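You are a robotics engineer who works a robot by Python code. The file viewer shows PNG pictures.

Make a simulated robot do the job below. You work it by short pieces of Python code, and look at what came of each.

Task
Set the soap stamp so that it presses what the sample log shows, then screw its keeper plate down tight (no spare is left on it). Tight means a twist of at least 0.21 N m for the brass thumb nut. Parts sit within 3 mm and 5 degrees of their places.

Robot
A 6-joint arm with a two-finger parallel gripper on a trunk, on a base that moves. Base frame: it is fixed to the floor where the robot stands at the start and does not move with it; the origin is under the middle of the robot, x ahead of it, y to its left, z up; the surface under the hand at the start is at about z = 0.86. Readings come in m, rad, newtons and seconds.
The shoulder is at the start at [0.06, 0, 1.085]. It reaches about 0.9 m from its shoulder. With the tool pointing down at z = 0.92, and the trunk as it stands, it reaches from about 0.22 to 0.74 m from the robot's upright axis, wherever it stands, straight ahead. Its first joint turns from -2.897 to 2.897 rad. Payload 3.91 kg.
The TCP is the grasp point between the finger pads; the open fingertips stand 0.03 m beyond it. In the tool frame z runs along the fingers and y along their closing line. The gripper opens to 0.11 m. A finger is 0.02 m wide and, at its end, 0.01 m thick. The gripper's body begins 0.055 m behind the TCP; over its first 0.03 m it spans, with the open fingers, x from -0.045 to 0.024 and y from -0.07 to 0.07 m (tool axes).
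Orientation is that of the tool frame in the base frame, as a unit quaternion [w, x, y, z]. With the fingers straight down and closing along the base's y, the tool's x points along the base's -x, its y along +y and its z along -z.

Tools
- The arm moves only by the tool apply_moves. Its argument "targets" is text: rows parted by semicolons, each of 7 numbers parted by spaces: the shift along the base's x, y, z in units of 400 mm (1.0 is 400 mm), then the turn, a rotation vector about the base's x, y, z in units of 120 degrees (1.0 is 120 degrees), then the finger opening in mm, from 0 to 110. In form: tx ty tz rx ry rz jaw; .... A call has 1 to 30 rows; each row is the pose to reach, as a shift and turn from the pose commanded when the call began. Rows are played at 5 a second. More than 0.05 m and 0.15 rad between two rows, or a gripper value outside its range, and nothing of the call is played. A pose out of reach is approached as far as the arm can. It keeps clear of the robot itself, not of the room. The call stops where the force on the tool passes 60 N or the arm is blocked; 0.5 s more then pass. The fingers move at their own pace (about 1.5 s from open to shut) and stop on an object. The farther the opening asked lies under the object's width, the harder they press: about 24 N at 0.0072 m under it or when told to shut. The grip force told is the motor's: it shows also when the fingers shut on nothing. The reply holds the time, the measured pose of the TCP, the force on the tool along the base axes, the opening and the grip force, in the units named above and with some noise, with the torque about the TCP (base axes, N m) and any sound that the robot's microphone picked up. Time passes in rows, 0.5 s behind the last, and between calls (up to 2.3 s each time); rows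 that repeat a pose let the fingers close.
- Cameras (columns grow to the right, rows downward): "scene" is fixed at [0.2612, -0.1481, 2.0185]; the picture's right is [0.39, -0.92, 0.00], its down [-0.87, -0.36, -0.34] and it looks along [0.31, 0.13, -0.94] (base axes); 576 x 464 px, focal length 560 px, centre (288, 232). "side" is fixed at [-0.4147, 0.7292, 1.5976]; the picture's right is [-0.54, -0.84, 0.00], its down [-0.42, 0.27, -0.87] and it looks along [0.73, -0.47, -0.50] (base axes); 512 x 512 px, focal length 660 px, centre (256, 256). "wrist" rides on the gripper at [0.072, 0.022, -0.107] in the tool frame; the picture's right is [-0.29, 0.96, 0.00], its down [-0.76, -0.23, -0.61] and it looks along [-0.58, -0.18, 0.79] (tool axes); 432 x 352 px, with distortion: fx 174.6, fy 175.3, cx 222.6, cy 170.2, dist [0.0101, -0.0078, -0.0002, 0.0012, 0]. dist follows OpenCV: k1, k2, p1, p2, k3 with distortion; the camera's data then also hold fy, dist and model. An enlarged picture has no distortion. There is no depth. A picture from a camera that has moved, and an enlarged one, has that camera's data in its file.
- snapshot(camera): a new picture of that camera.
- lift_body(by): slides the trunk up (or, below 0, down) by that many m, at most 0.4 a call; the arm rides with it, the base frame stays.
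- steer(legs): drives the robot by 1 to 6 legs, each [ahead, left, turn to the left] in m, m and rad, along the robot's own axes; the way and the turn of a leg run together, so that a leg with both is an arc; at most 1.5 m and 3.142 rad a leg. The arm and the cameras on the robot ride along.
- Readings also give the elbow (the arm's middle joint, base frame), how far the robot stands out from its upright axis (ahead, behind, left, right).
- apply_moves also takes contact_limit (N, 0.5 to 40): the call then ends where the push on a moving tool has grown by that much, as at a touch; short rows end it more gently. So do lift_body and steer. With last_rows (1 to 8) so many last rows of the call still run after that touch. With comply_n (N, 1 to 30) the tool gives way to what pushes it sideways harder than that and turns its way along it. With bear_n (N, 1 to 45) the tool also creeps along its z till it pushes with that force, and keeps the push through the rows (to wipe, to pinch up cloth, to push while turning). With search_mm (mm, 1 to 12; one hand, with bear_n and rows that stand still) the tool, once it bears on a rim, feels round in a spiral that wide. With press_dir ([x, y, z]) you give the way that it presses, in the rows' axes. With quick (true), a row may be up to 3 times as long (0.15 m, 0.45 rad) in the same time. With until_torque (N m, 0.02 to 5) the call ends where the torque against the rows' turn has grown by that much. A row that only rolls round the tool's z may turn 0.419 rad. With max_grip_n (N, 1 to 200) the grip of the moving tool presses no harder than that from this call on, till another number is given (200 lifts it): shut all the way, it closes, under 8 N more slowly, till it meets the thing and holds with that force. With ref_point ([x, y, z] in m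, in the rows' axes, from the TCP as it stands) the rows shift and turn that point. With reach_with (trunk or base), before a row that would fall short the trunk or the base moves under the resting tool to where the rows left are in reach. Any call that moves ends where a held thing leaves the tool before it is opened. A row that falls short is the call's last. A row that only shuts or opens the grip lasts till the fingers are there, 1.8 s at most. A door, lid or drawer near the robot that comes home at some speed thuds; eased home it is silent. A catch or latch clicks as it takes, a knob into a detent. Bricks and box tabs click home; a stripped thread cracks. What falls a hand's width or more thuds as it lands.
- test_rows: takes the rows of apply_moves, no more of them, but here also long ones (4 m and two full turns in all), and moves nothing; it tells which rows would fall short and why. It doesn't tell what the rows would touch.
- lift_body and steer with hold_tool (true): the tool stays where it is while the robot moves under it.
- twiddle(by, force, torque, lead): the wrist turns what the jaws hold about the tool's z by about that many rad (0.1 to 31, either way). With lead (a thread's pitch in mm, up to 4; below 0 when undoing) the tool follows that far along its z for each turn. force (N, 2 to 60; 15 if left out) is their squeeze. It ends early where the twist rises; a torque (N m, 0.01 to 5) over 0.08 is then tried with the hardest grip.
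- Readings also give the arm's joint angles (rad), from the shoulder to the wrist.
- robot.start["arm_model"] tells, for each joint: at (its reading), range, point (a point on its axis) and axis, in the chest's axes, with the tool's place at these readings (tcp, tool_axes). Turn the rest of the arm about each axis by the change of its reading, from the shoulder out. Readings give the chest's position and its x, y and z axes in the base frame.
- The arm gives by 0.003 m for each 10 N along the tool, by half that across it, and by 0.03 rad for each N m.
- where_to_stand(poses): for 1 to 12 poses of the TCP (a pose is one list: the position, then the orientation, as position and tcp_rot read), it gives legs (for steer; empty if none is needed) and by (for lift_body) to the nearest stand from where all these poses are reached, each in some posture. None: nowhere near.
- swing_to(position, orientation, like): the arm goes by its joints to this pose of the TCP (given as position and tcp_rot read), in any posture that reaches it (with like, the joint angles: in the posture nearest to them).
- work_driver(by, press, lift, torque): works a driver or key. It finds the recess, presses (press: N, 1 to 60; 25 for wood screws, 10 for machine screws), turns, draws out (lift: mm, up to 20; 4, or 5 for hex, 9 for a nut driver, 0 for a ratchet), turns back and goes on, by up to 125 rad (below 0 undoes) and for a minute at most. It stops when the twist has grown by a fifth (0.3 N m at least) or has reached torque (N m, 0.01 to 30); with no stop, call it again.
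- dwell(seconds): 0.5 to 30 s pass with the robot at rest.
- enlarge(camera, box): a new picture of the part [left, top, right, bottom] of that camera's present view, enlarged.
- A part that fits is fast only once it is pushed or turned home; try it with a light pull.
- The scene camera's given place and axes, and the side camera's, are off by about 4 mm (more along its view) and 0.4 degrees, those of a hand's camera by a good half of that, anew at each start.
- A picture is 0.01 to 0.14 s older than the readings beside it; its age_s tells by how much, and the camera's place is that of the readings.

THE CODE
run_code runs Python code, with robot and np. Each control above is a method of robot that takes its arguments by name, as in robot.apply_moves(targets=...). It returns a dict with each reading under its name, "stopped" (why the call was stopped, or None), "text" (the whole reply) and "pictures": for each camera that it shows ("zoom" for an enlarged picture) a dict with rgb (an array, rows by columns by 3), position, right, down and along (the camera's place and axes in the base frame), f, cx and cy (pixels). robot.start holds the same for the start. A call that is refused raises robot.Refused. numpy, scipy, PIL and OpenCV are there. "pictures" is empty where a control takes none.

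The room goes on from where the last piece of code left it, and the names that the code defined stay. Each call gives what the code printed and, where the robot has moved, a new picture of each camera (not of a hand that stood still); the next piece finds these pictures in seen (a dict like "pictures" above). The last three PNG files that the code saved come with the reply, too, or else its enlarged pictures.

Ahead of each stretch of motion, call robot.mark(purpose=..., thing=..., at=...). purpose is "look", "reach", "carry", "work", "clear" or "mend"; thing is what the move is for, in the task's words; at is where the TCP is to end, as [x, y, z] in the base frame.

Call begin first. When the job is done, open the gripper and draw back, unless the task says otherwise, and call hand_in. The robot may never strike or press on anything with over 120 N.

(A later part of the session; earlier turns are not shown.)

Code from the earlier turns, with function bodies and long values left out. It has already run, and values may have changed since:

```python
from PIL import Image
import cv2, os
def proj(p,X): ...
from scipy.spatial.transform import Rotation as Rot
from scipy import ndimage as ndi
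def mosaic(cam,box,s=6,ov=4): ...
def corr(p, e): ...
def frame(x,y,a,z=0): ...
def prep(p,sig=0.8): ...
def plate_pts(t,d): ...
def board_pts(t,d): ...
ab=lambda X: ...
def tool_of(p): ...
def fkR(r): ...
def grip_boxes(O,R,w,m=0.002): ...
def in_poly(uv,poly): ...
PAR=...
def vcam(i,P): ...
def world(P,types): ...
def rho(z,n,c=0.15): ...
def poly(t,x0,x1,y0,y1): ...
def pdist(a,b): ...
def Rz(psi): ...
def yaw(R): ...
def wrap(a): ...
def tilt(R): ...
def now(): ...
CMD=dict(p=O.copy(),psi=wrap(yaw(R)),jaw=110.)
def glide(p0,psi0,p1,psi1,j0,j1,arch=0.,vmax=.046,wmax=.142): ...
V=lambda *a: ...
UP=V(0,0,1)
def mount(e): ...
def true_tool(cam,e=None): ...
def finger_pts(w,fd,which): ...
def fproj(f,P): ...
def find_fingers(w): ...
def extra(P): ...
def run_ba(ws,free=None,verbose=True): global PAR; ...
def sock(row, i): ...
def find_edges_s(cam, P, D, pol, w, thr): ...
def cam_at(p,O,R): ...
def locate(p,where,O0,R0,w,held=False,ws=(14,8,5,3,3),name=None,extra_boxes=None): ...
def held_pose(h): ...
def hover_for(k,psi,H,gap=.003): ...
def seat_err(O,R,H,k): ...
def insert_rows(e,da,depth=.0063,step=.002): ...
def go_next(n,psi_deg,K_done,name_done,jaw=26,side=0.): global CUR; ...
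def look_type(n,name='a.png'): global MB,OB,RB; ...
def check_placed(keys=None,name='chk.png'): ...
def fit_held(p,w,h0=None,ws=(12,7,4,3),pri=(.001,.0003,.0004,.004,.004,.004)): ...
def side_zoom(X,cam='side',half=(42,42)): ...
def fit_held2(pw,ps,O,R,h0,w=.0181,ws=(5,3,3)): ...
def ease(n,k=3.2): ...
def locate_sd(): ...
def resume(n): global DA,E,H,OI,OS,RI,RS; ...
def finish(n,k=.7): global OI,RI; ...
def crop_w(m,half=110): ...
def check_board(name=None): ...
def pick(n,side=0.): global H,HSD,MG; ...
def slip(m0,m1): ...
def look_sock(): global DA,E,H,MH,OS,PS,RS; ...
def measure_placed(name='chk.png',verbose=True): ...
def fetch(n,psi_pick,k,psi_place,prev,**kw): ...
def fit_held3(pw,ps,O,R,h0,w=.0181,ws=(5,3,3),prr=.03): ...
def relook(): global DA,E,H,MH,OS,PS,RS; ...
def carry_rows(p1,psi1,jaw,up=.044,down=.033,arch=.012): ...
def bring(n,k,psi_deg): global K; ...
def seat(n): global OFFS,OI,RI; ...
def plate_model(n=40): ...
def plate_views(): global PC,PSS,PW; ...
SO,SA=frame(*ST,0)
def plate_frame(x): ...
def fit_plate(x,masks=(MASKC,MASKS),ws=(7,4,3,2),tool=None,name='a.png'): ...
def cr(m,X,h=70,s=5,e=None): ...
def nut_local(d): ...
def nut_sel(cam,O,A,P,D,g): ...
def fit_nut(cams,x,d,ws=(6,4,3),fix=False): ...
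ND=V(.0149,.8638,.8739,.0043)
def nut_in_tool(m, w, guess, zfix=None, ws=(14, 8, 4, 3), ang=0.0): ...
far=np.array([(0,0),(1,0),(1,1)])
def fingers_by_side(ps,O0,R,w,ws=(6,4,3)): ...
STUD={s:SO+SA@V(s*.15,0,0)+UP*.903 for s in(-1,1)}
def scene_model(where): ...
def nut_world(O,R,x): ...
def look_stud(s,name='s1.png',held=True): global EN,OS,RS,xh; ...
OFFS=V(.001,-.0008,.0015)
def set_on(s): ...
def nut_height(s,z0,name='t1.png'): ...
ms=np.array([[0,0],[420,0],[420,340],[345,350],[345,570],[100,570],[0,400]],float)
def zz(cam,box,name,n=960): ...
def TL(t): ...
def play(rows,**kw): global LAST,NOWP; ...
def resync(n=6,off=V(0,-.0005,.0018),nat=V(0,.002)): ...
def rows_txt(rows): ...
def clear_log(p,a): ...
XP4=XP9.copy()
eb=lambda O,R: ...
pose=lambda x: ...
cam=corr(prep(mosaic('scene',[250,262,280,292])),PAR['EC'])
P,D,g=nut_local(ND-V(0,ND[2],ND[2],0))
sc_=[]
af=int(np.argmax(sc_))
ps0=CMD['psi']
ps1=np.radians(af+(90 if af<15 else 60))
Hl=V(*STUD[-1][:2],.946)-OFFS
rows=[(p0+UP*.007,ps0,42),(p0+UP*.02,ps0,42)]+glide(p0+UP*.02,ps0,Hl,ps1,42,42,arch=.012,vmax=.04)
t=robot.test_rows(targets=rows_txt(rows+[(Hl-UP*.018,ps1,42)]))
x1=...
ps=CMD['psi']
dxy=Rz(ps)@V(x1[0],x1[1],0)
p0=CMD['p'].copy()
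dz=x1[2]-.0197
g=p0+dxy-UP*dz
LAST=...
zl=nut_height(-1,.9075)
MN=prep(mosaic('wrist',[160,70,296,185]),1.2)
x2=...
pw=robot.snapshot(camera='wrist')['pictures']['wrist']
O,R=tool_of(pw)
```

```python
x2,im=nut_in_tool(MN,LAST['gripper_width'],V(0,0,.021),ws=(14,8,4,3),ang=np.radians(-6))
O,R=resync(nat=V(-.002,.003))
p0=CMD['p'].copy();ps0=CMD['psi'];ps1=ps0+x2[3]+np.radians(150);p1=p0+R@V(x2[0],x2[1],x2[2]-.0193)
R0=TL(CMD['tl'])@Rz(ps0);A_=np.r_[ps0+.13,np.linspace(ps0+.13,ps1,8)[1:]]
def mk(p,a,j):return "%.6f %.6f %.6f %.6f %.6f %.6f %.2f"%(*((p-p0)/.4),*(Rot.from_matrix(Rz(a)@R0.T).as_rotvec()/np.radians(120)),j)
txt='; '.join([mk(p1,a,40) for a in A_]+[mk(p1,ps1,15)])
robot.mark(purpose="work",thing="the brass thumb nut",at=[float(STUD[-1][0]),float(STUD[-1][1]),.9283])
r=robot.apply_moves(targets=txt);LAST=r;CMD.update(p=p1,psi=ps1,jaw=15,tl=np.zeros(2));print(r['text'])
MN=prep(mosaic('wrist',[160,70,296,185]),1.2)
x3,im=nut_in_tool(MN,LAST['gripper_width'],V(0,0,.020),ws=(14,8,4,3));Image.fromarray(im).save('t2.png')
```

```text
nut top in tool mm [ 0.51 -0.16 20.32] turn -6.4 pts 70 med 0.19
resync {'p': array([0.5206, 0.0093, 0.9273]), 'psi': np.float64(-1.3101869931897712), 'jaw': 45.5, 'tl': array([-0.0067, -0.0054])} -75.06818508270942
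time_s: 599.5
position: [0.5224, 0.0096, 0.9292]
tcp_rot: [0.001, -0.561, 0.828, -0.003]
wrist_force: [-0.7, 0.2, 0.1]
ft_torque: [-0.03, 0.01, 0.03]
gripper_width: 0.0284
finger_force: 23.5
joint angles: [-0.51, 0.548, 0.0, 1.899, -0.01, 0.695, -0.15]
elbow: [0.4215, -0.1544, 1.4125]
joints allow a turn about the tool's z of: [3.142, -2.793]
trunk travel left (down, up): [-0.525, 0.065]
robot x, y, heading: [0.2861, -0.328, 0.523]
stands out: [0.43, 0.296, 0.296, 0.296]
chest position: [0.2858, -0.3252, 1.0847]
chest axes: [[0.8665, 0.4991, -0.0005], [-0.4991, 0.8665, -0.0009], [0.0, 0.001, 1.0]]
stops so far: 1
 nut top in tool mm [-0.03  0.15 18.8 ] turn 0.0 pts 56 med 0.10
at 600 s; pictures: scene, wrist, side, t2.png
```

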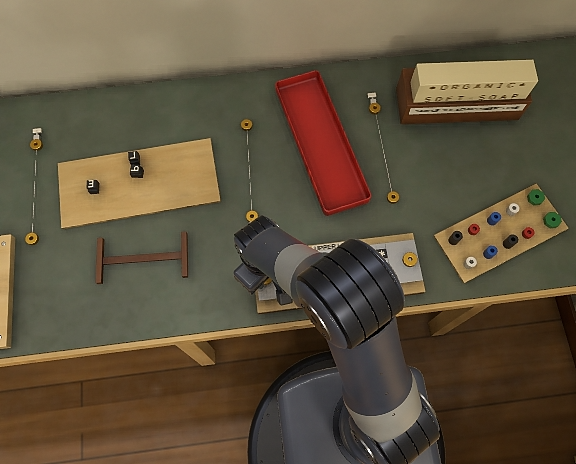

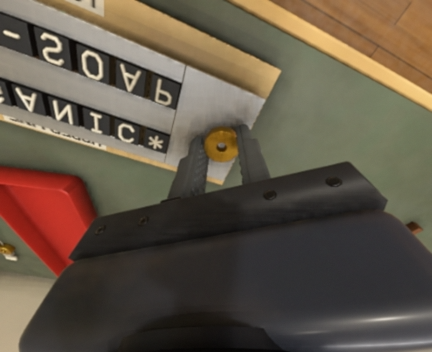

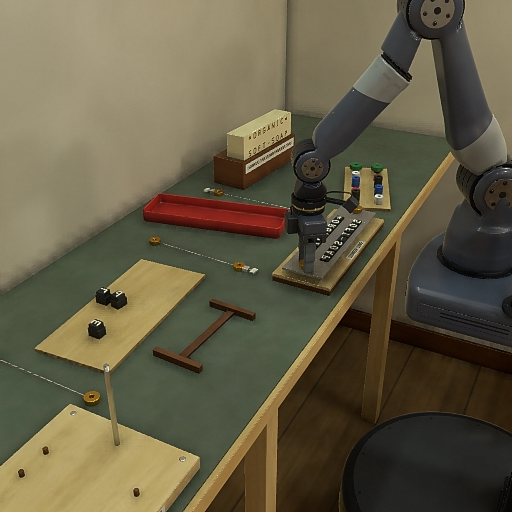

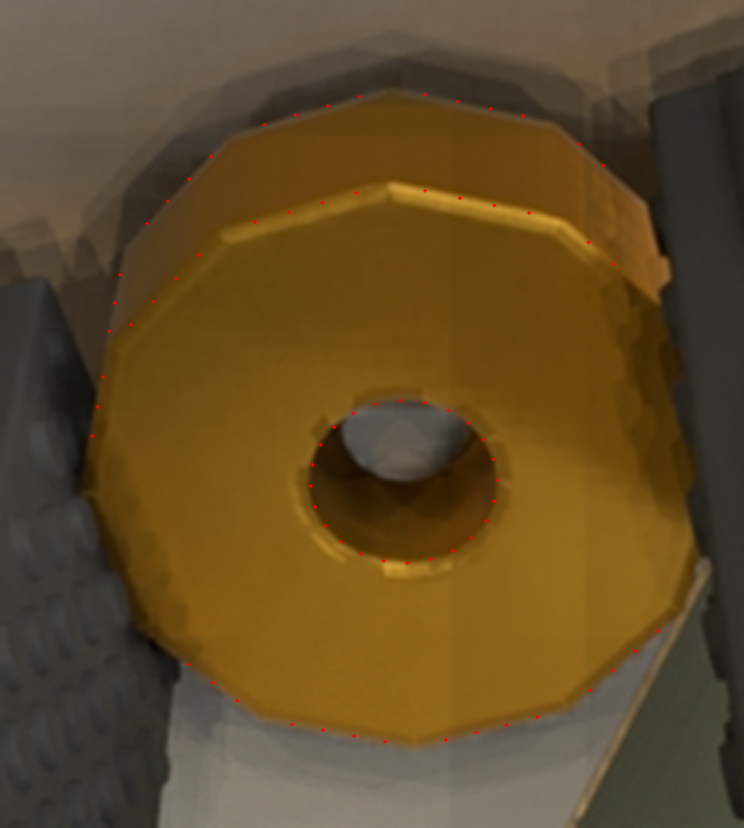

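```python
p0=CMD['p'].copy();ps0=CMD['psi'];j0=LAST['joint angles'][-1]
r=play([(p0-UP*.0002*a,ps0-a,15) for a in np.arange(1,31)*.06],until_torque=0.32);print(r['text'])
print('turned',r['joint angles'][-1]-j0)
MN=prep(mosaic('wrist',[160,70,296,185]),1.2)
x3,im=nut_in_tool(MN,LAST['gripper_width'],V(0,0,.019),ws=(14,8,4,3));Image.fromarray(im).save('t2.png');zl=nut_height(-1,.9075)
```

```text
t 600.8 stop stopped in row 5: the torque grew by the amount asked; the commanded pose is now the measured one n 30 | pos [0.5206 0.0099 0.9288] err mm [0.25 0.1  2.95] read [ 0.9 -0.1 -0.4] yaw err 93.82 tilt [-7.4 -5.1] F [-0.2, 0.5, 2.0] w 0.027 23.9 j7 0.01
["joints allow a turn about the tool's z of: [2.967, -2.967]", 'stops so far: 1', 'stopped in row 5: the torque grew by the amount asked; the commanded pose is now the measured one']
time_s: 600.8
position: [0.5215, 0.0098, 0.9284]
tcp_rot: [0.0, -0.494, 0.869, -0.006]
wrist_force: [-0.2, 0.5, 2.0]
ft_torque: [0.03, 0.0, -0.19]
gripper_width: 0.027
finger_force: 23.9
joint angles: [-0.511, 0.552, 0.0, 1.895, -0.012, 0.698, 0.01]
elbow: [0.4232, -0.155, 1.4131]
joints allow a turn about the tool's z of: [2.967, -2.967]
trunk travel left (down, up): [-0.525, 0.065]
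robot x, y, heading: [0.2861, -0.328, 0.523]
stands out: [0.431, 0.296, 0.296, 0.296]
chest position: [0.2857, -0.3253, 1.0848]
chest axes: [[0.8665, 0.4991, -0.0004], [-0.4991, 0.8665, -0.0009], [-0.0001, 0.0009, 1.0]]
stops so far: 1
stopped in row 5: the torque grew by the amount asked; the commanded pose is now the measured one
turned 0.16
 nut top in tool mm [ 0.54  0.15 18.82] turn 7.7 pts 54 med 0.11
 nut top z 0.9095  gap to plate 1.15 mm  score 22.7 n 16
at 601 s; pictures: scene, wrist, side, t2.png, t1.png
```

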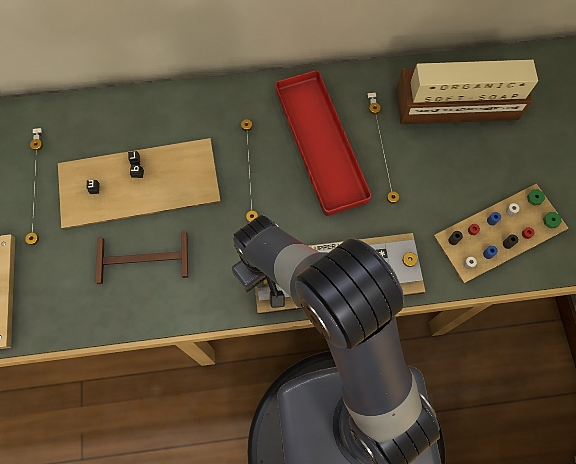

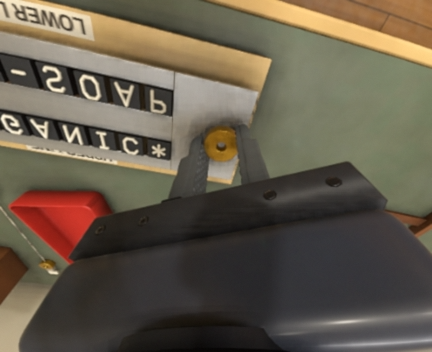

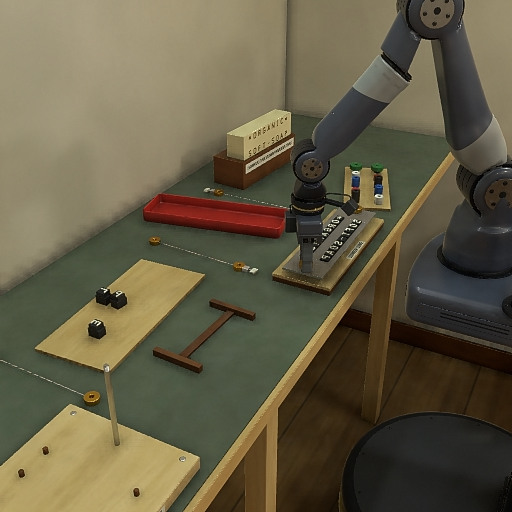

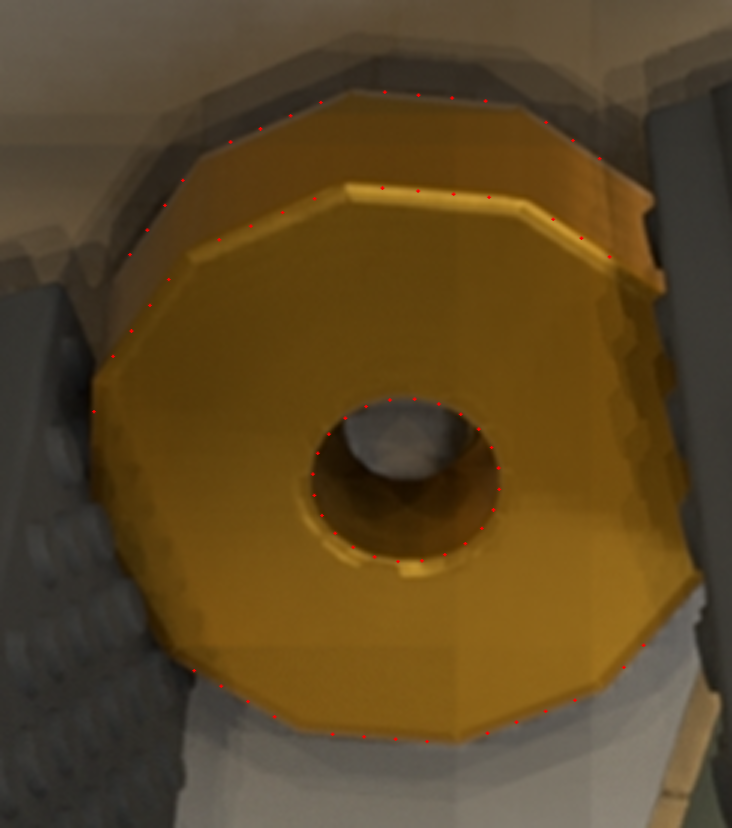

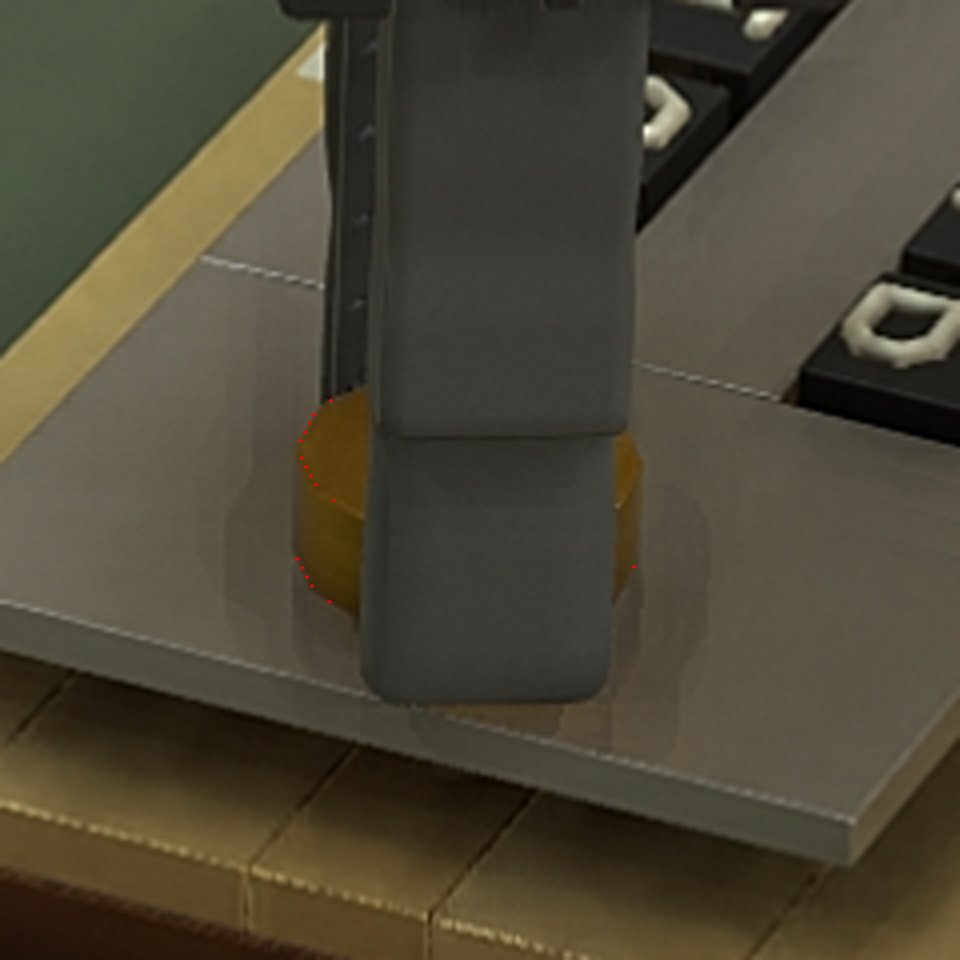

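```python
CMD['psi']=yaw(NOWP[1]);CMD['p']=NOWP[0]-V(0,-.0005,.0018)
p0=CMD['p'].copy();ps0=CMD['psi'];nut0=np.degrees(yaw(NOWP[1])+x3[3])
r=play([(p0,ps0-a,15) for a in np.arange(1,7)*.03]);print(r['ft_torque'])
MN=prep(mosaic('wrist',[160,70,296,185]),1.2)
x4,im=nut_in_tool(MN,LAST['gripper_width'],V(0,0,.019),ws=(14,8,4,3),ang=x3[3]);Image.fromarray(im).save('t2.png')
print('nut angle before %.1f now %.1f'%(nut0,np.degrees(yaw(NOWP[1])+x4[3])))
```

```text
t 602.2 stop None n 6 | pos [0.5202 0.0093 0.929 ] err mm [-0.38 -1.07  1.96] read [ 1.3  0.4 -0.6] yaw err 1.05 tilt [-9.5  0.6] F [-1.9, -0.3, -0.2] w 0.027 23.9 j7 0.168
["joints allow a turn about the tool's z of: [2.793, -3.142]", 'stops so far: 1']
[0.0, 0.04, 0.37]
 nut top in tool mm [ 0.45  0.17 18.77] turn 8.5 pts 54 med 0.09
nut angle before 66.9 now 58.4
at 602 s; pictures: scene, wrist, side, t2.png
```

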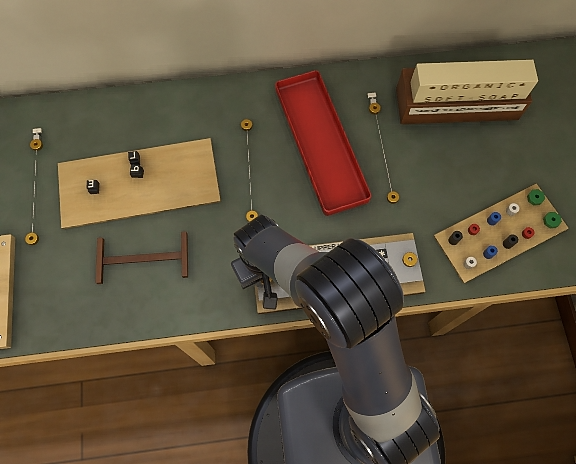

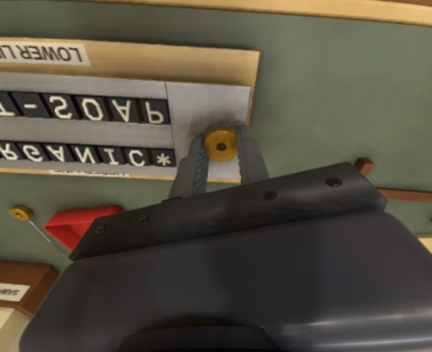

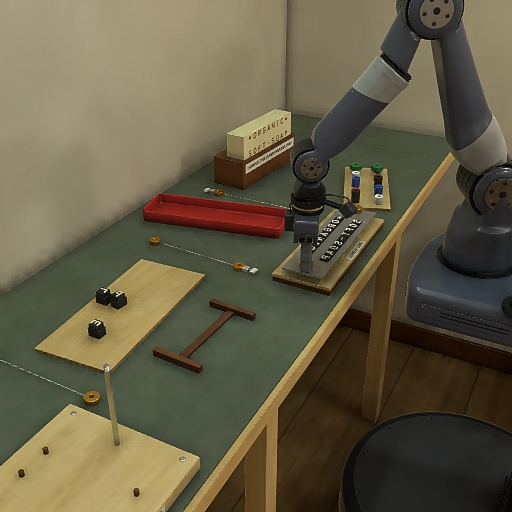

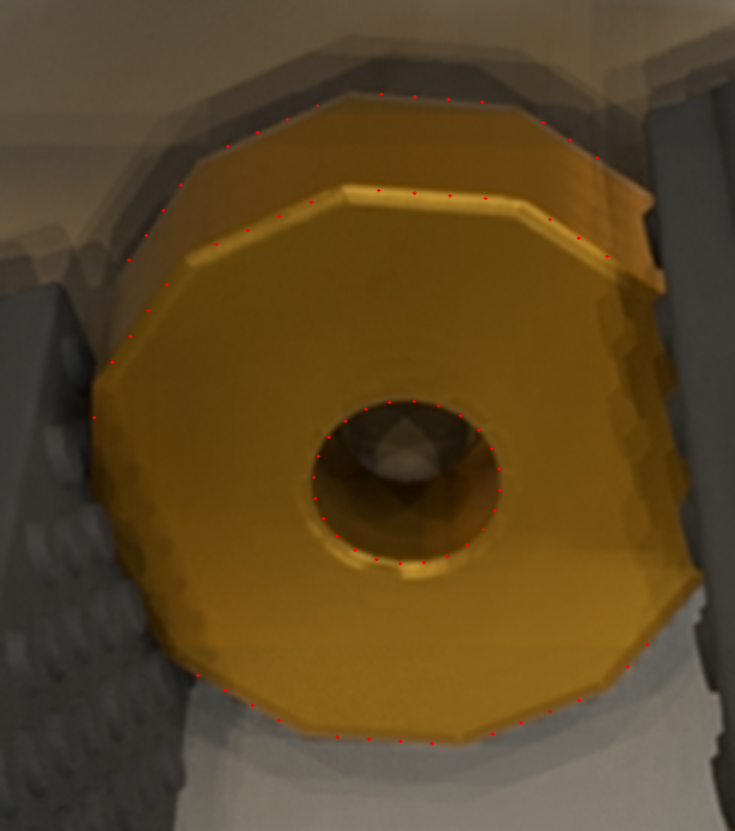

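```python
cam=corr(prep(mosaic('scene',[395,245,425,275])),PAR['EC']);P,D,g=nut_local(ND-V(0,ND[2],ND[2],0))
im=cam['rgb'].astype(float);gold=im[...,0]-im[...,2]
th=np.radians(np.arange(0,360,2.));rr=np.arange(.012,.018,.00005);rad=[]
for t_ in th:
    X=V(*STUD[1][:2],.9083)+np.outer(rr,V(np.cos(t_),np.sin(t_),0));uv=proj(cam,X);v=ndi.map_coordinates(gold,[uv[:,1],uv[:,0]],order=1);rad.append(rr[np.argmin(np.gradient(v))])
rad=np.array(rad);sel=np.abs(wrap(th-np.radians(-12)))<np.radians(80)
B=np.stack([np.ones(len(th)),np.cos(th),np.sin(th),np.cos(12*th),np.sin(12*th)],1);c=np.linalg.lstsq(B[sel],rad[sel],rcond=None)[0]
af=(np.degrees(np.arctan2(-c[4],-c[3]))/12)%30;print(c*1000,'flat normal',af)
p0=CMD['p'].copy();ps0=CMD['psi'];ps1=np.radians(af+(60 if af<15 else 30));Hr=V(*STUD[1][:2],.9445)-V(.0012,-.0004,.0024)
CMD['tl']=V(-.006,-.002)
rows=[(p0,ps0,42),(p0+UP*.008,ps0,42),(p0+UP*.021,ps0,42)]+glide(p0+UP*.021,ps0,Hr,ps1,42,42,arch=.012,vmax=.044)
robot.mark(purpose="clear",thing="the brass thumb nut",at=list(p0+OFFS+UP*.02))
_tl=CMD['tl'].copy();CMD['tl']=np.zeros(2);r=play(rows[:1]);CMD['tl']=_tl
robot.mark(purpose="reach",thing="the brass thumb nut",at=[float(STUD[1][0]),float(STUD[1][1]),.9275])
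r=play(rows[1:])
MN=prep(mosaic('wrist',[160,70,296,185]),1.2)
x1,im=nut_in_tool(MN,LAST['gripper_width'],V(0,0,.9445-.9083),ws=(20,12,6,4,3));Image.fromarray(im).save('t2.png')
```

```text
[14.4816  0.0747  0.0006  0.0978 -0.1192] flat normal 10.78111547065224
t 602.7 stop None n 1 | pos [0.5193 0.0092 0.9281] err mm [-1.24 -1.19  1.09] read [ 1.9  0.3 -0. ] yaw err 0.36 tilt [-9.1 -2.6] F [-0.1, -0.2, 0.1] w 0.0422 0.1 j7 0.182
['mean force: [-0.41, -0.15, -0.77]', "joints allow a turn about the tool's z of: [2.793, -3.142]", 'stops so far: 1']
t 606.2 stop None n 12 | pos [ 0.6685 -0.2507  0.9426] err mm [-1.1  -0.49  0.52] read [-0.9  0.9  0.6] yaw err 0.41 tilt [ 2.3 -1.7] F [-0.2, -0.3, 0.6] w 0.0422 0.0 j7 -1.107
["joints allow a turn about the tool's z of: [4.014, -1.92]", 'stops so far: 1']
 nut top in tool mm [-0.24 -1.19 34.75] turn -1.6 pts 71 med 0.24
at 606 s; pictures: scene, wrist, side, t2.png
```

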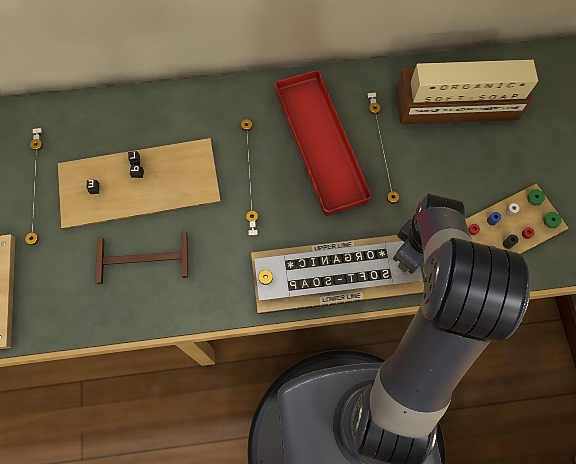

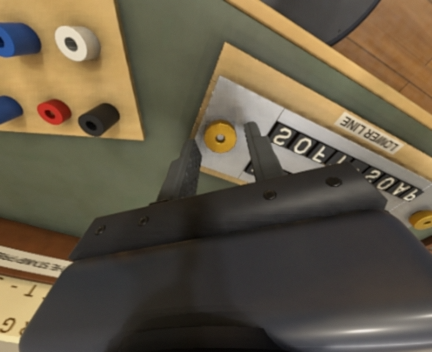

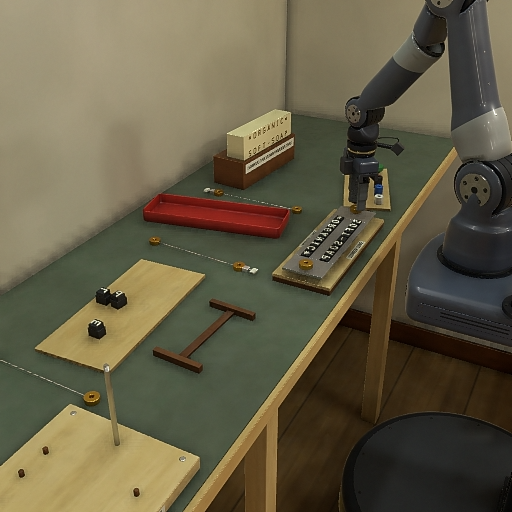

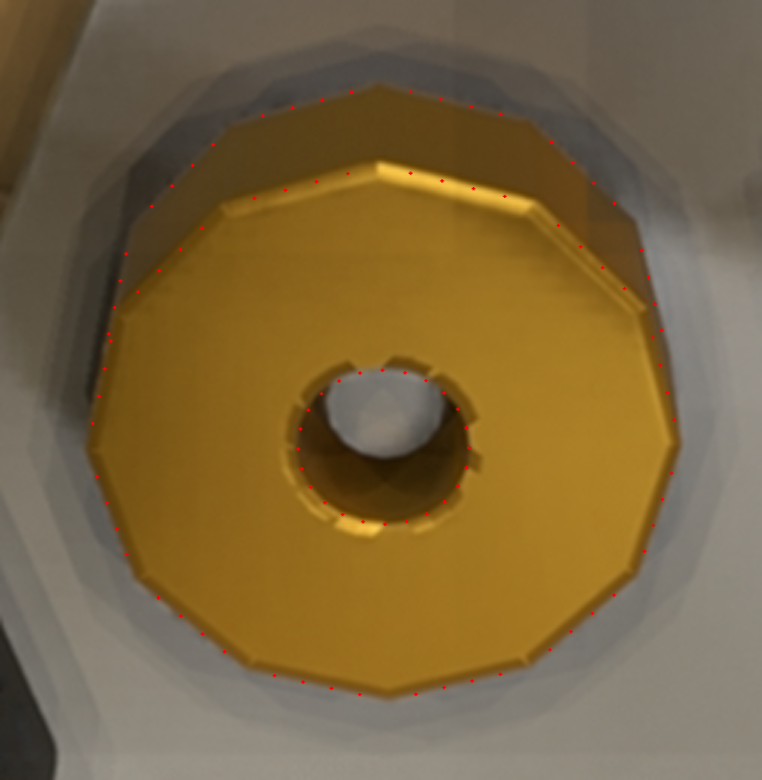

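```python
ps=CMD['psi'];dxy=Rz(ps)@V(x1[0],x1[1],0);p0=CMD['p'].copy();dz=x1[2]-.0195;g=p0+dxy-UP*dz;ps1=ps+x1[3]
nut0=np.degrees(yaw(NOWP[1])+x1[3])
r=play([(p0+dxy-UP*.007,ps1,41),(g+UP*.002,ps1,38),(g,ps1,37),(g,ps1,15)]);print(r['ft_torque'])
robot.mark(purpose="work",thing="the brass thumb nut",at=[float(STUD[1][0]),float(STUD[1][1]),.9275])
r=play([(g,ps1-a,15) for a in np.arange(1,7)*.03]);print(r['ft_torque'])
MN=prep(mosaic('wrist',[160,70,296,185]),1.2)
x4,im=nut_in_tool(MN,LAST['gripper_width'],V(0,0,.0195),ws=(14,8,4,3),ang=np.radians(6));Image.fromarray(im).save('t2.png')
print('nut angle before %.1f now %.1f'%(nut0,np.degrees(yaw(NOWP[1])+x4[3])))
```

```text
t 607.6 stop None n 4 | pos [ 0.6693 -0.2507  0.9278] err mm [-1.47 -0.34  0.95] read [2.4 1.4 1.2] yaw err 0.14 tilt [-1.  -1.3] F [1.1, -0.6, 1.3] w 0.0292 24.0 j7 -1.072
["joints allow a turn about the tool's z of: [4.014, -1.92]", 'stops so far: 1']
[0.0, -0.02, -0.03]
t 609.2 stop None n 6 | pos [ 0.6688 -0.2515  0.9276] err mm [-1.98 -1.08  0.71] read [0.5 1.6 2.3] yaw err 0.41 tilt [ 3.8 -3.1] F [-1.1, -2.0, 1.2] w 0.0289 23.9 j7 -0.902
["joints allow a turn about the tool's z of: [3.84, -2.094]", 'stops so far: 1']
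[0.01, -0.01, 0.0]
 nut top in tool mm [ 0.35  0.15 19.58] turn 10.3 pts 58 med 0.11
nut angle before 69.6 now 69.6
at 609 s; pictures: scene, wrist, side, t2.png
```

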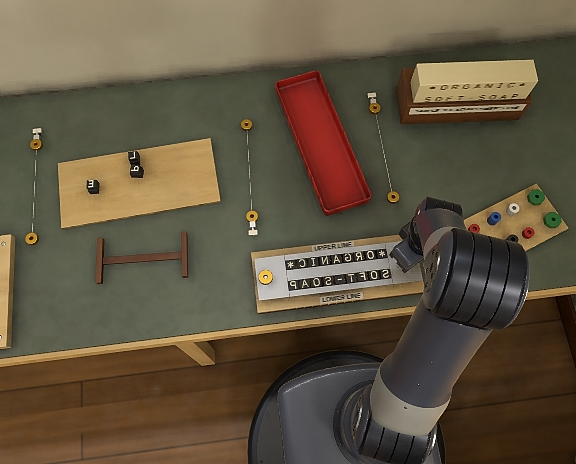

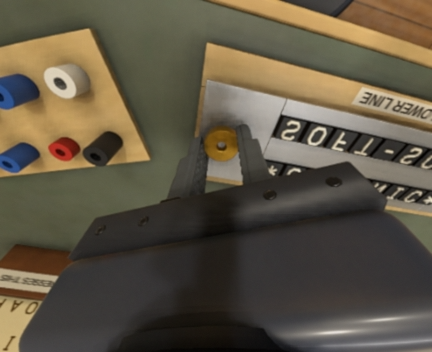

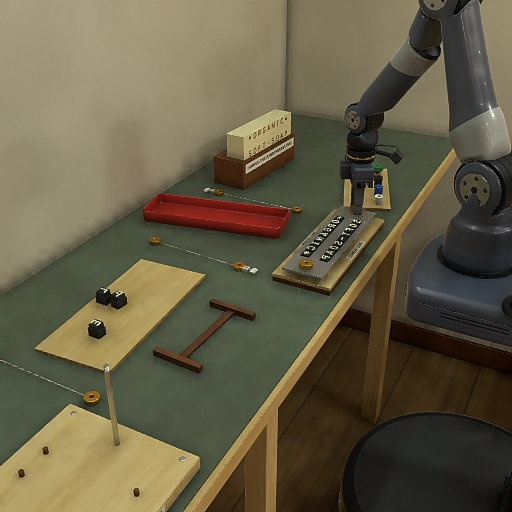

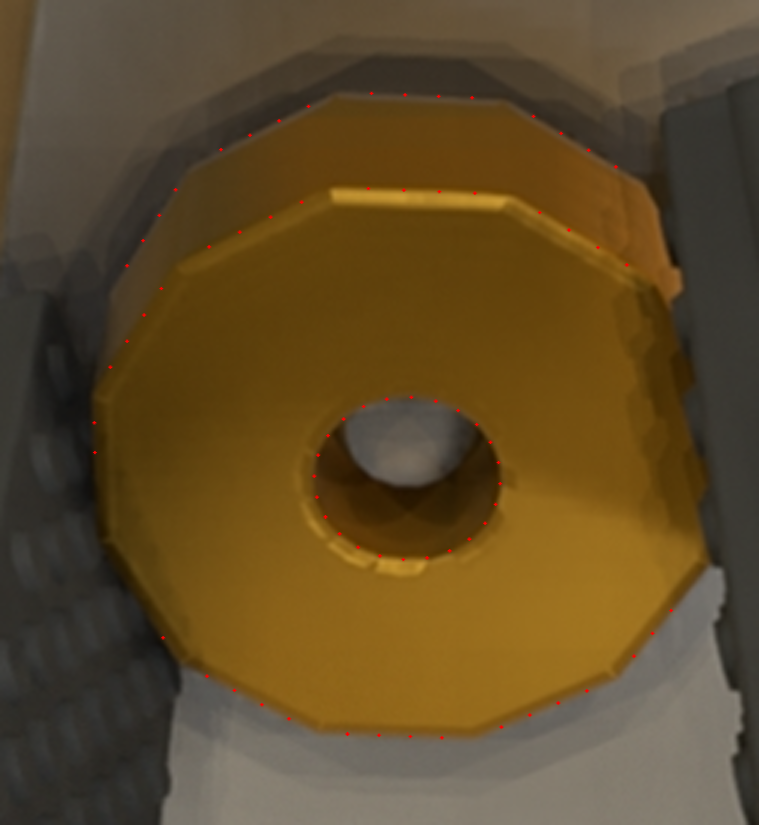

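```python
p0=CMD['p'].copy();ps0=CMD['psi'];j0=LAST['joint angles'][-1]
r=play([(p0,ps0-a,15) for a in np.arange(1,31)*.02],until_torque=0.32);print(r['ft_torque'],'turned',r['joint angles'][-1]-j0)
if r['stopped']:CMD['psi']=yaw(NOWP[1]);CMD['p']=NOWP[0]-V(-.001,-.0005,.001)
MN=prep(mosaic('wrist',[160,70,296,185]),1.2)
g0=wrap((np.radians(69.6)-yaw(NOWP[1]))*12)/12
x5,im=nut_in_tool(MN,LAST['gripper_width'],V(.0003,0,.0195),ws=(14,8,4,3),ang=g0);Image.fromarray(im).save('t2.png')
print('nut turned by %.1f deg (mod 30)'%np.degrees(x5[3]-g0))
```

```text
t 612.3 stop stopped in row 12: the torque grew by the amount asked; the commanded pose is now the measured one n 30 | pos [ 0.6709 -0.2503  0.9277] err mm [0.11 0.07 0.84] read [-1.3  0.7  2.1] yaw err 22.24 tilt [-1.3 -2.1] F [-1.0, -2.7, 0.5] w 0.0272 23.7 j7 -0.679
["joints allow a turn about the tool's z of: [3.665, -2.269]", 'stops so far: 1', 'stopped in row 12: the torque grew by the amount asked; the commanded pose is now the measured one']
[-0.07, 0.01, -0.12] turned 0.22299999999999998
 nut top in tool mm [ 0.11  0.01 20.23] turn -6.6 pts 53 med 0.17
nut turned by 0.5 deg (mod 30)
at 612 s; pictures: scene, wrist, side, t2.png
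```

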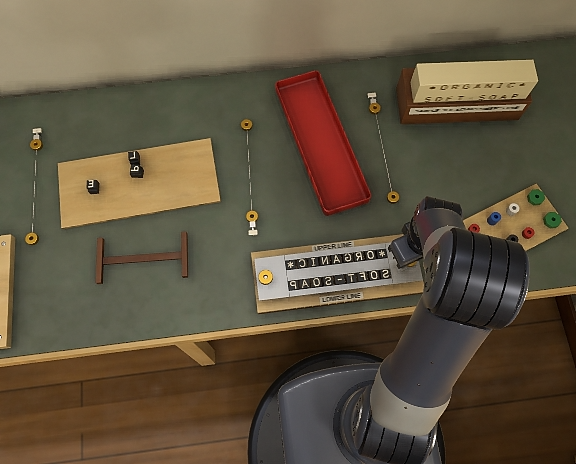

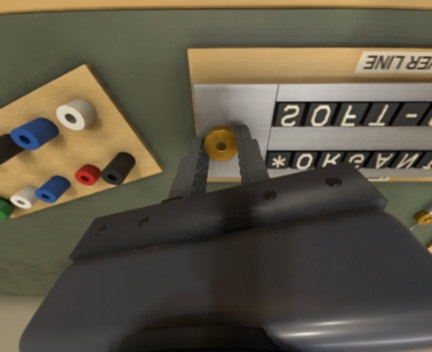

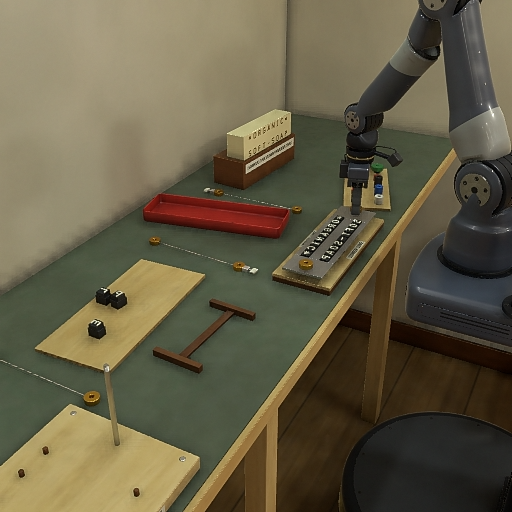

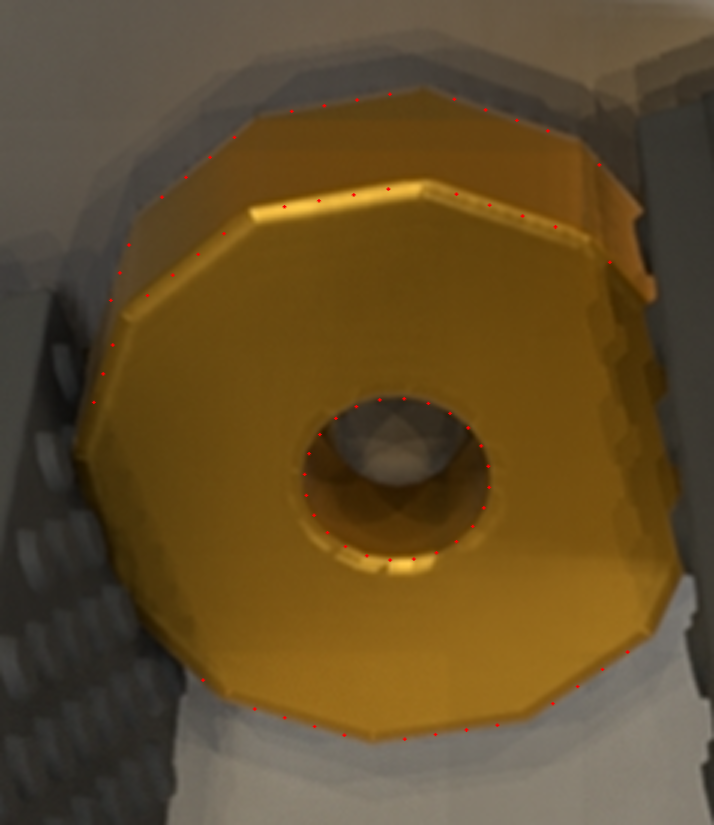

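```python
p0=CMD['p'].copy();ps0=CMD['psi'];n0=np.degrees(yaw(NOWP[1])+x5[3])
r=play([(p0,ps0-a,15) for a in (.02,.04,.055)]);print(r['ft_torque'])
MN=prep(mosaic('wrist',[160,70,296,185]),1.2)
x6,im=nut_in_tool(MN,LAST['gripper_width'],V(.0002,0,.02),ws=(14,8,4,3),ang=x5[3])
print('nut angle before %.1f now %.1f'%(n0,np.degrees(yaw(NOWP[1])+x6[3])))
```

```text
t 613.3 stop None n 3 | pos [ 0.6707 -0.2505  0.9286] err mm [-1.2  -0.69  1.91] read [ 0.7  1.  -1. ] yaw err 0.87 tilt [-3.7  1.1] F [0.3, -1.4, 1.0] w 0.0275 23.7 j7 -0.632
["joints allow a turn about the tool's z of: [3.665, -2.269]", 'stops so far: 1']
[0.0, 0.01, 0.43]
 nut top in tool mm [ 0.6  -0.05 20.22] turn -4.5 pts 54 med 0.20
nut angle before 40.1 now 39.9
at 613 s; pictures: scene, wrist, side, 1942_zoom.png, 1943_zoom.png, 1944_zoom.png
```

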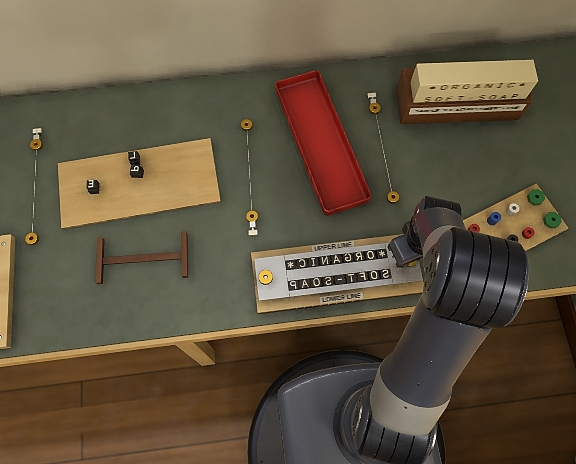

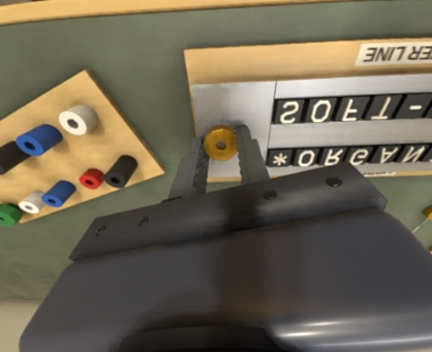

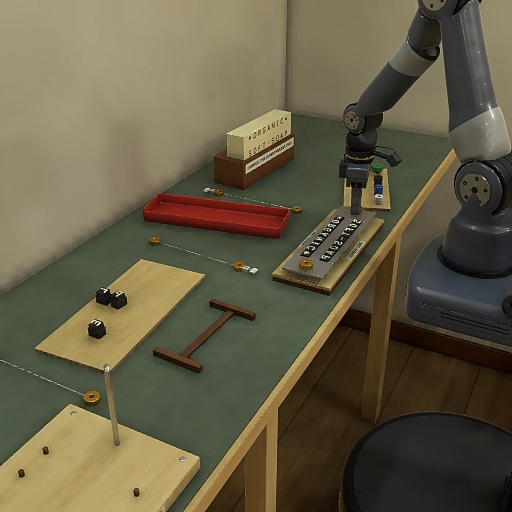

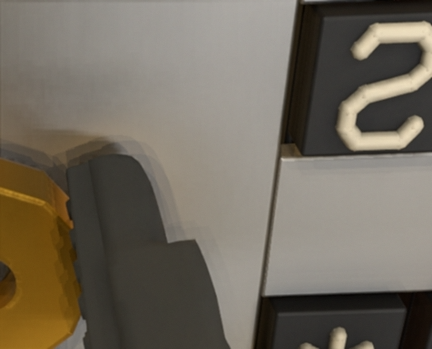

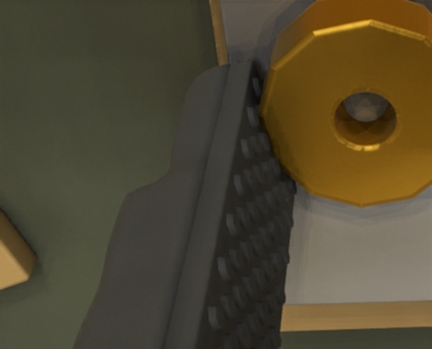

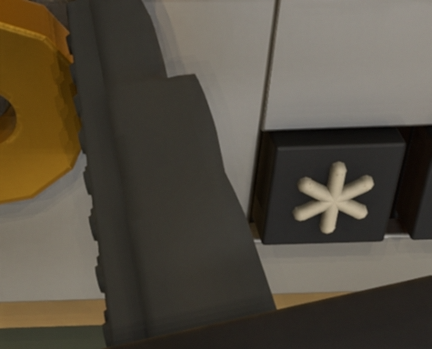

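```python
p0=CMD['p'].copy();ps0=CMD['psi'];e=p0+UP*.13+SA@V(.06,0,0)
robot.mark(purpose="clear",thing="the soap stamp",at=list(e+OFFS))
rows=[(p0,ps0,46),(p0+UP*.008,ps0,46),(p0+UP*.028,ps0,50),(p0+UP*.06+SA@V(.012,0,0),ps0,60),(p0+UP*.093+SA@V(.033,0,0),ps0,70),(p0+UP*.118+SA@V(.051,0,0),ps0,70),(e,ps0,70)]
r=play(rows)
plate_views();XPf=fit_plate(XP4.copy(),masks=(np.array([[1040,0],[1116,0],[1116,546],[1040,546]],float),far),ws=(4,3,2))
zl=nut_height(-1,.9075,name=None);zr=nut_height(1,.9075,name=None)
fin=mosaic('scene',[246,225,432,316]);lg=mosaic('scene',[390,50,550,130])
a=Image.fromarray(fin['rgb']);b=a.transpose(Image.FLIP_LEFT_RIGHT);c=Image.fromarray(lg['rgb'])
W_=a.size[0];im=Image.new('RGB',(W_,a.size[1]*2+c.size[1]));im.paste(a,(0,0));im.paste(b,(0,a.size[1]));im.paste(c,(0,2*a.size[1]));im.save('v1.png')
zz('side',[270,180,398,308],'v2.png')
```

```text
t 615.3 stop None n 7 | pos [ 0.6997 -0.3013  1.0594] err mm [-2.11  0.49  2.69] read [ 0.8 -1.1 -0.1] yaw err 0.39 tilt [-0.1 -2.7] F [0.2, -0.3, 0.4] w 0.0702 0.1 j7 -0.784
["joints allow a turn about the tool's z of: [3.665, -2.094]", 'stops so far: 1']
 plate in stamp axes: mm [  0.7    0.56 894.73] mrad [-3.73  1.46 -1.05] pts [503, 490] med 0.32
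  hole -1 [  0.69   0.71 890.95]
  hole 1 [  0.69   0.39 890.51]
 nut top z 0.9091  gap to plate 0.75 mm  score 32.6 n 96
 nut top z 0.9083  gap to plate -0.05 mm  score 32.8 n 96
at 615 s; pictures: scene, wrist, side, b.png, v1.png, v2.png
```

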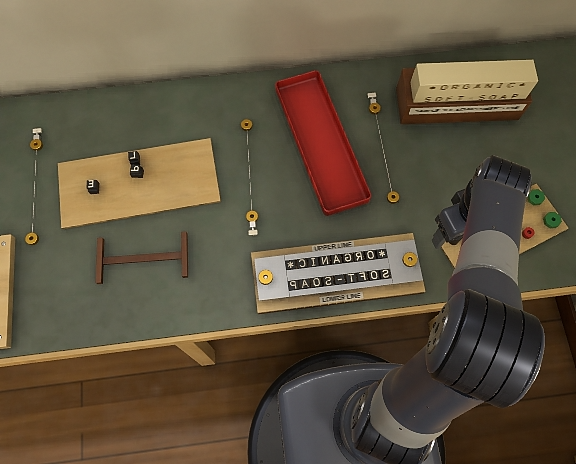

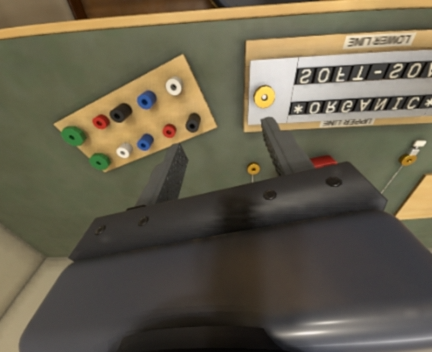

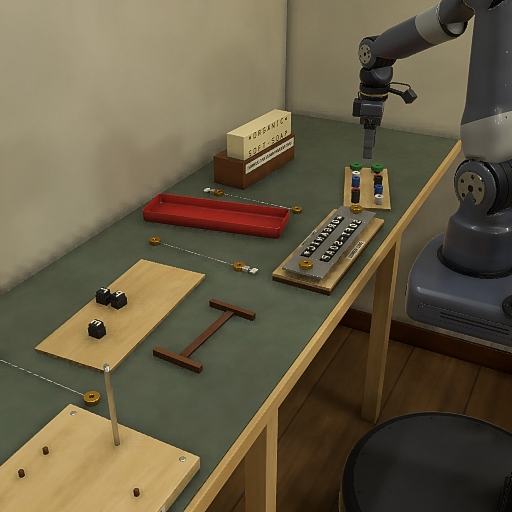

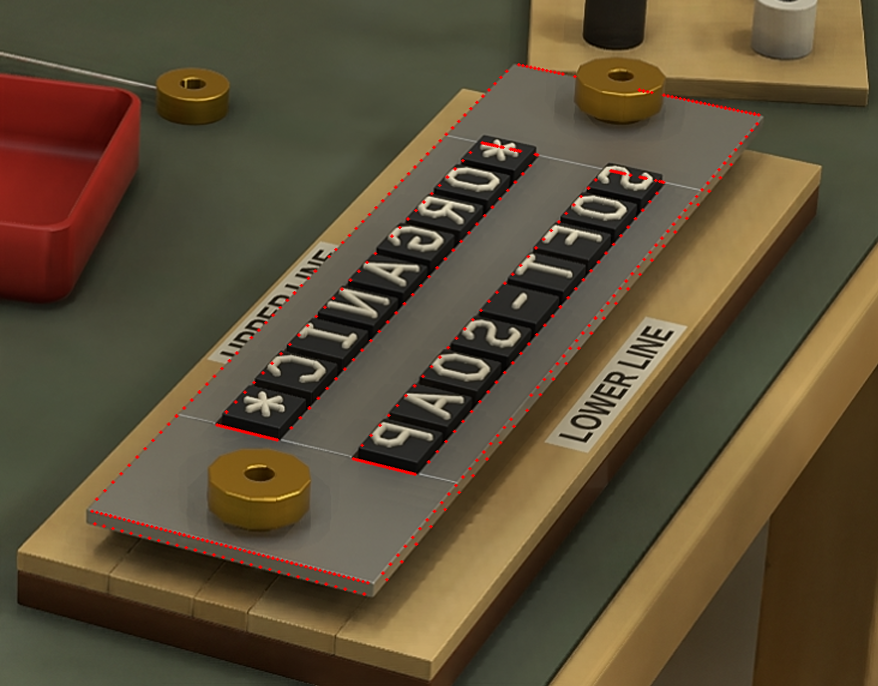

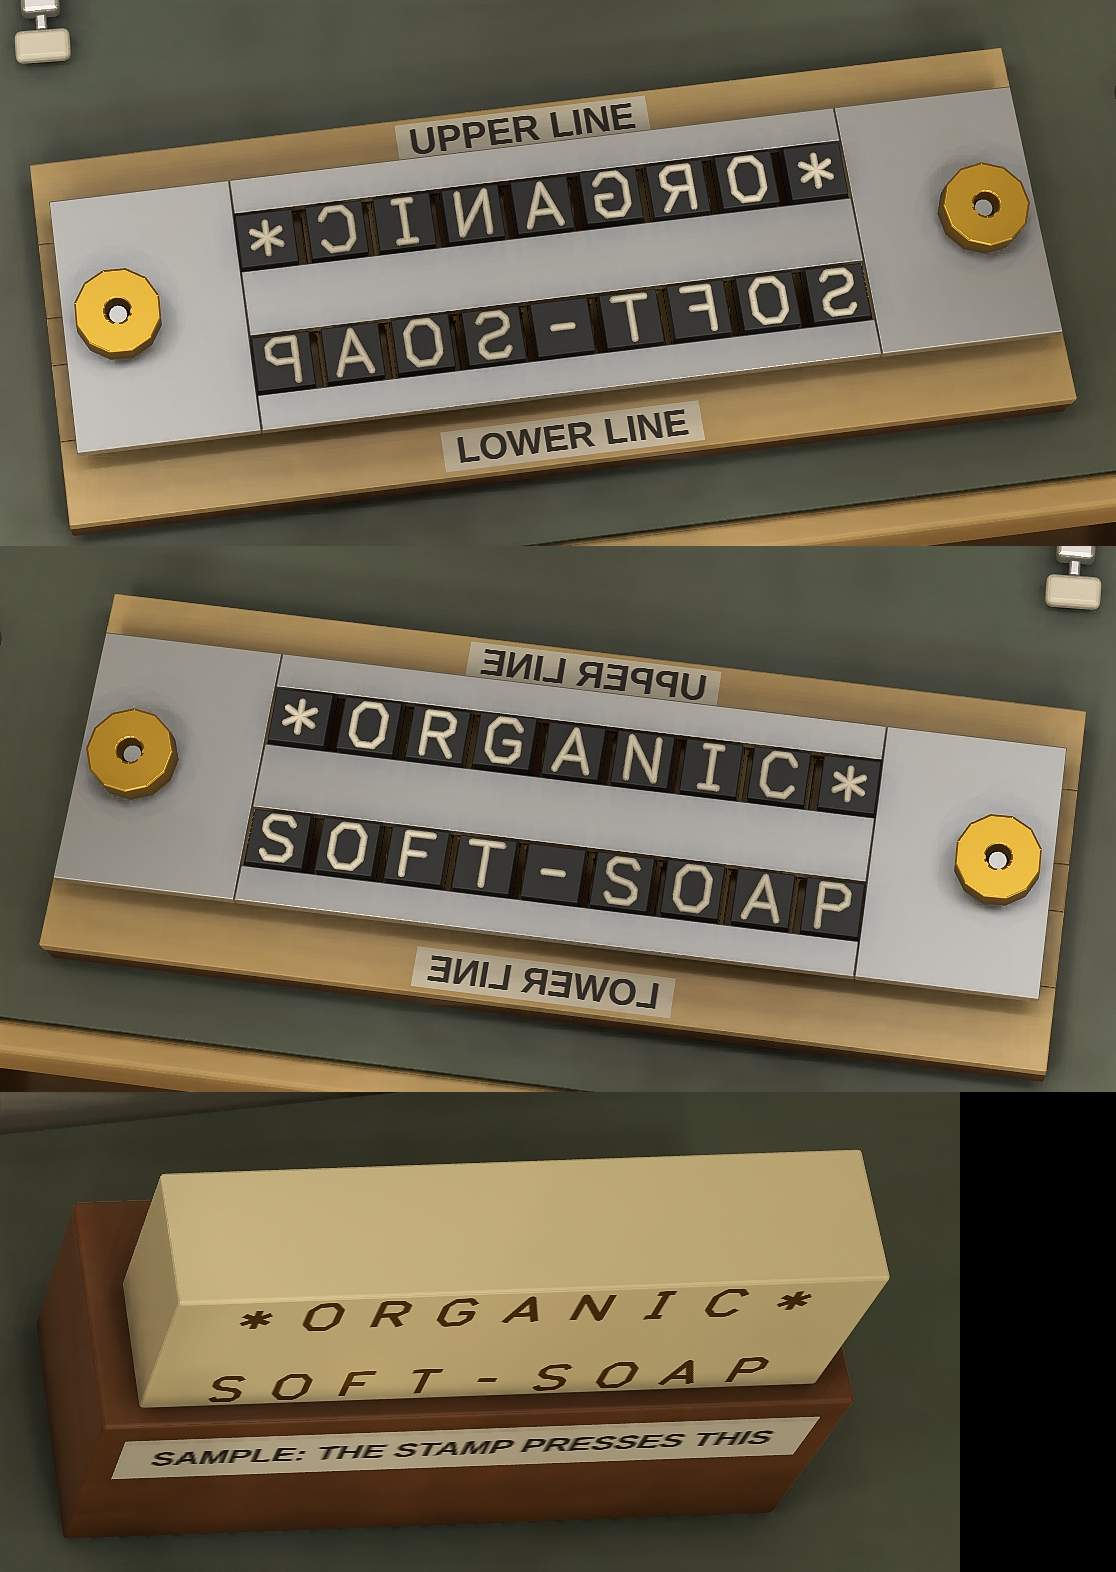

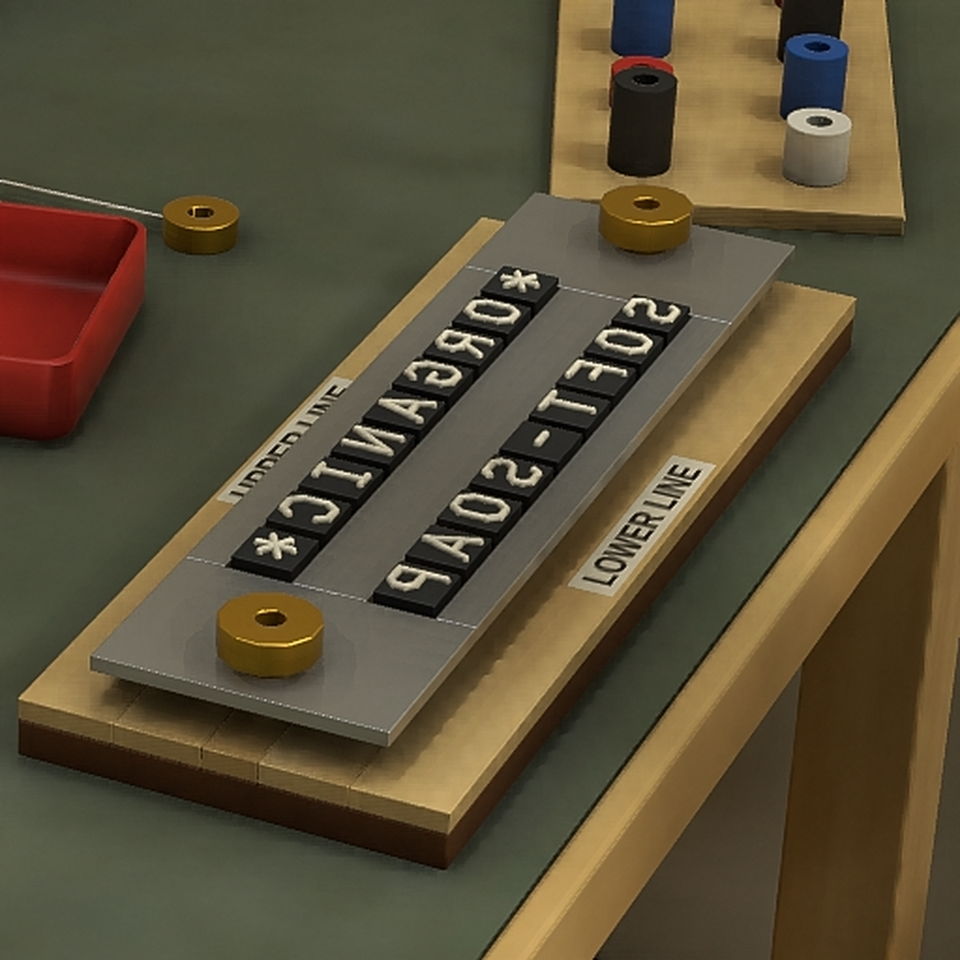

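Request:
hand_in()

```text
Handed in.
```

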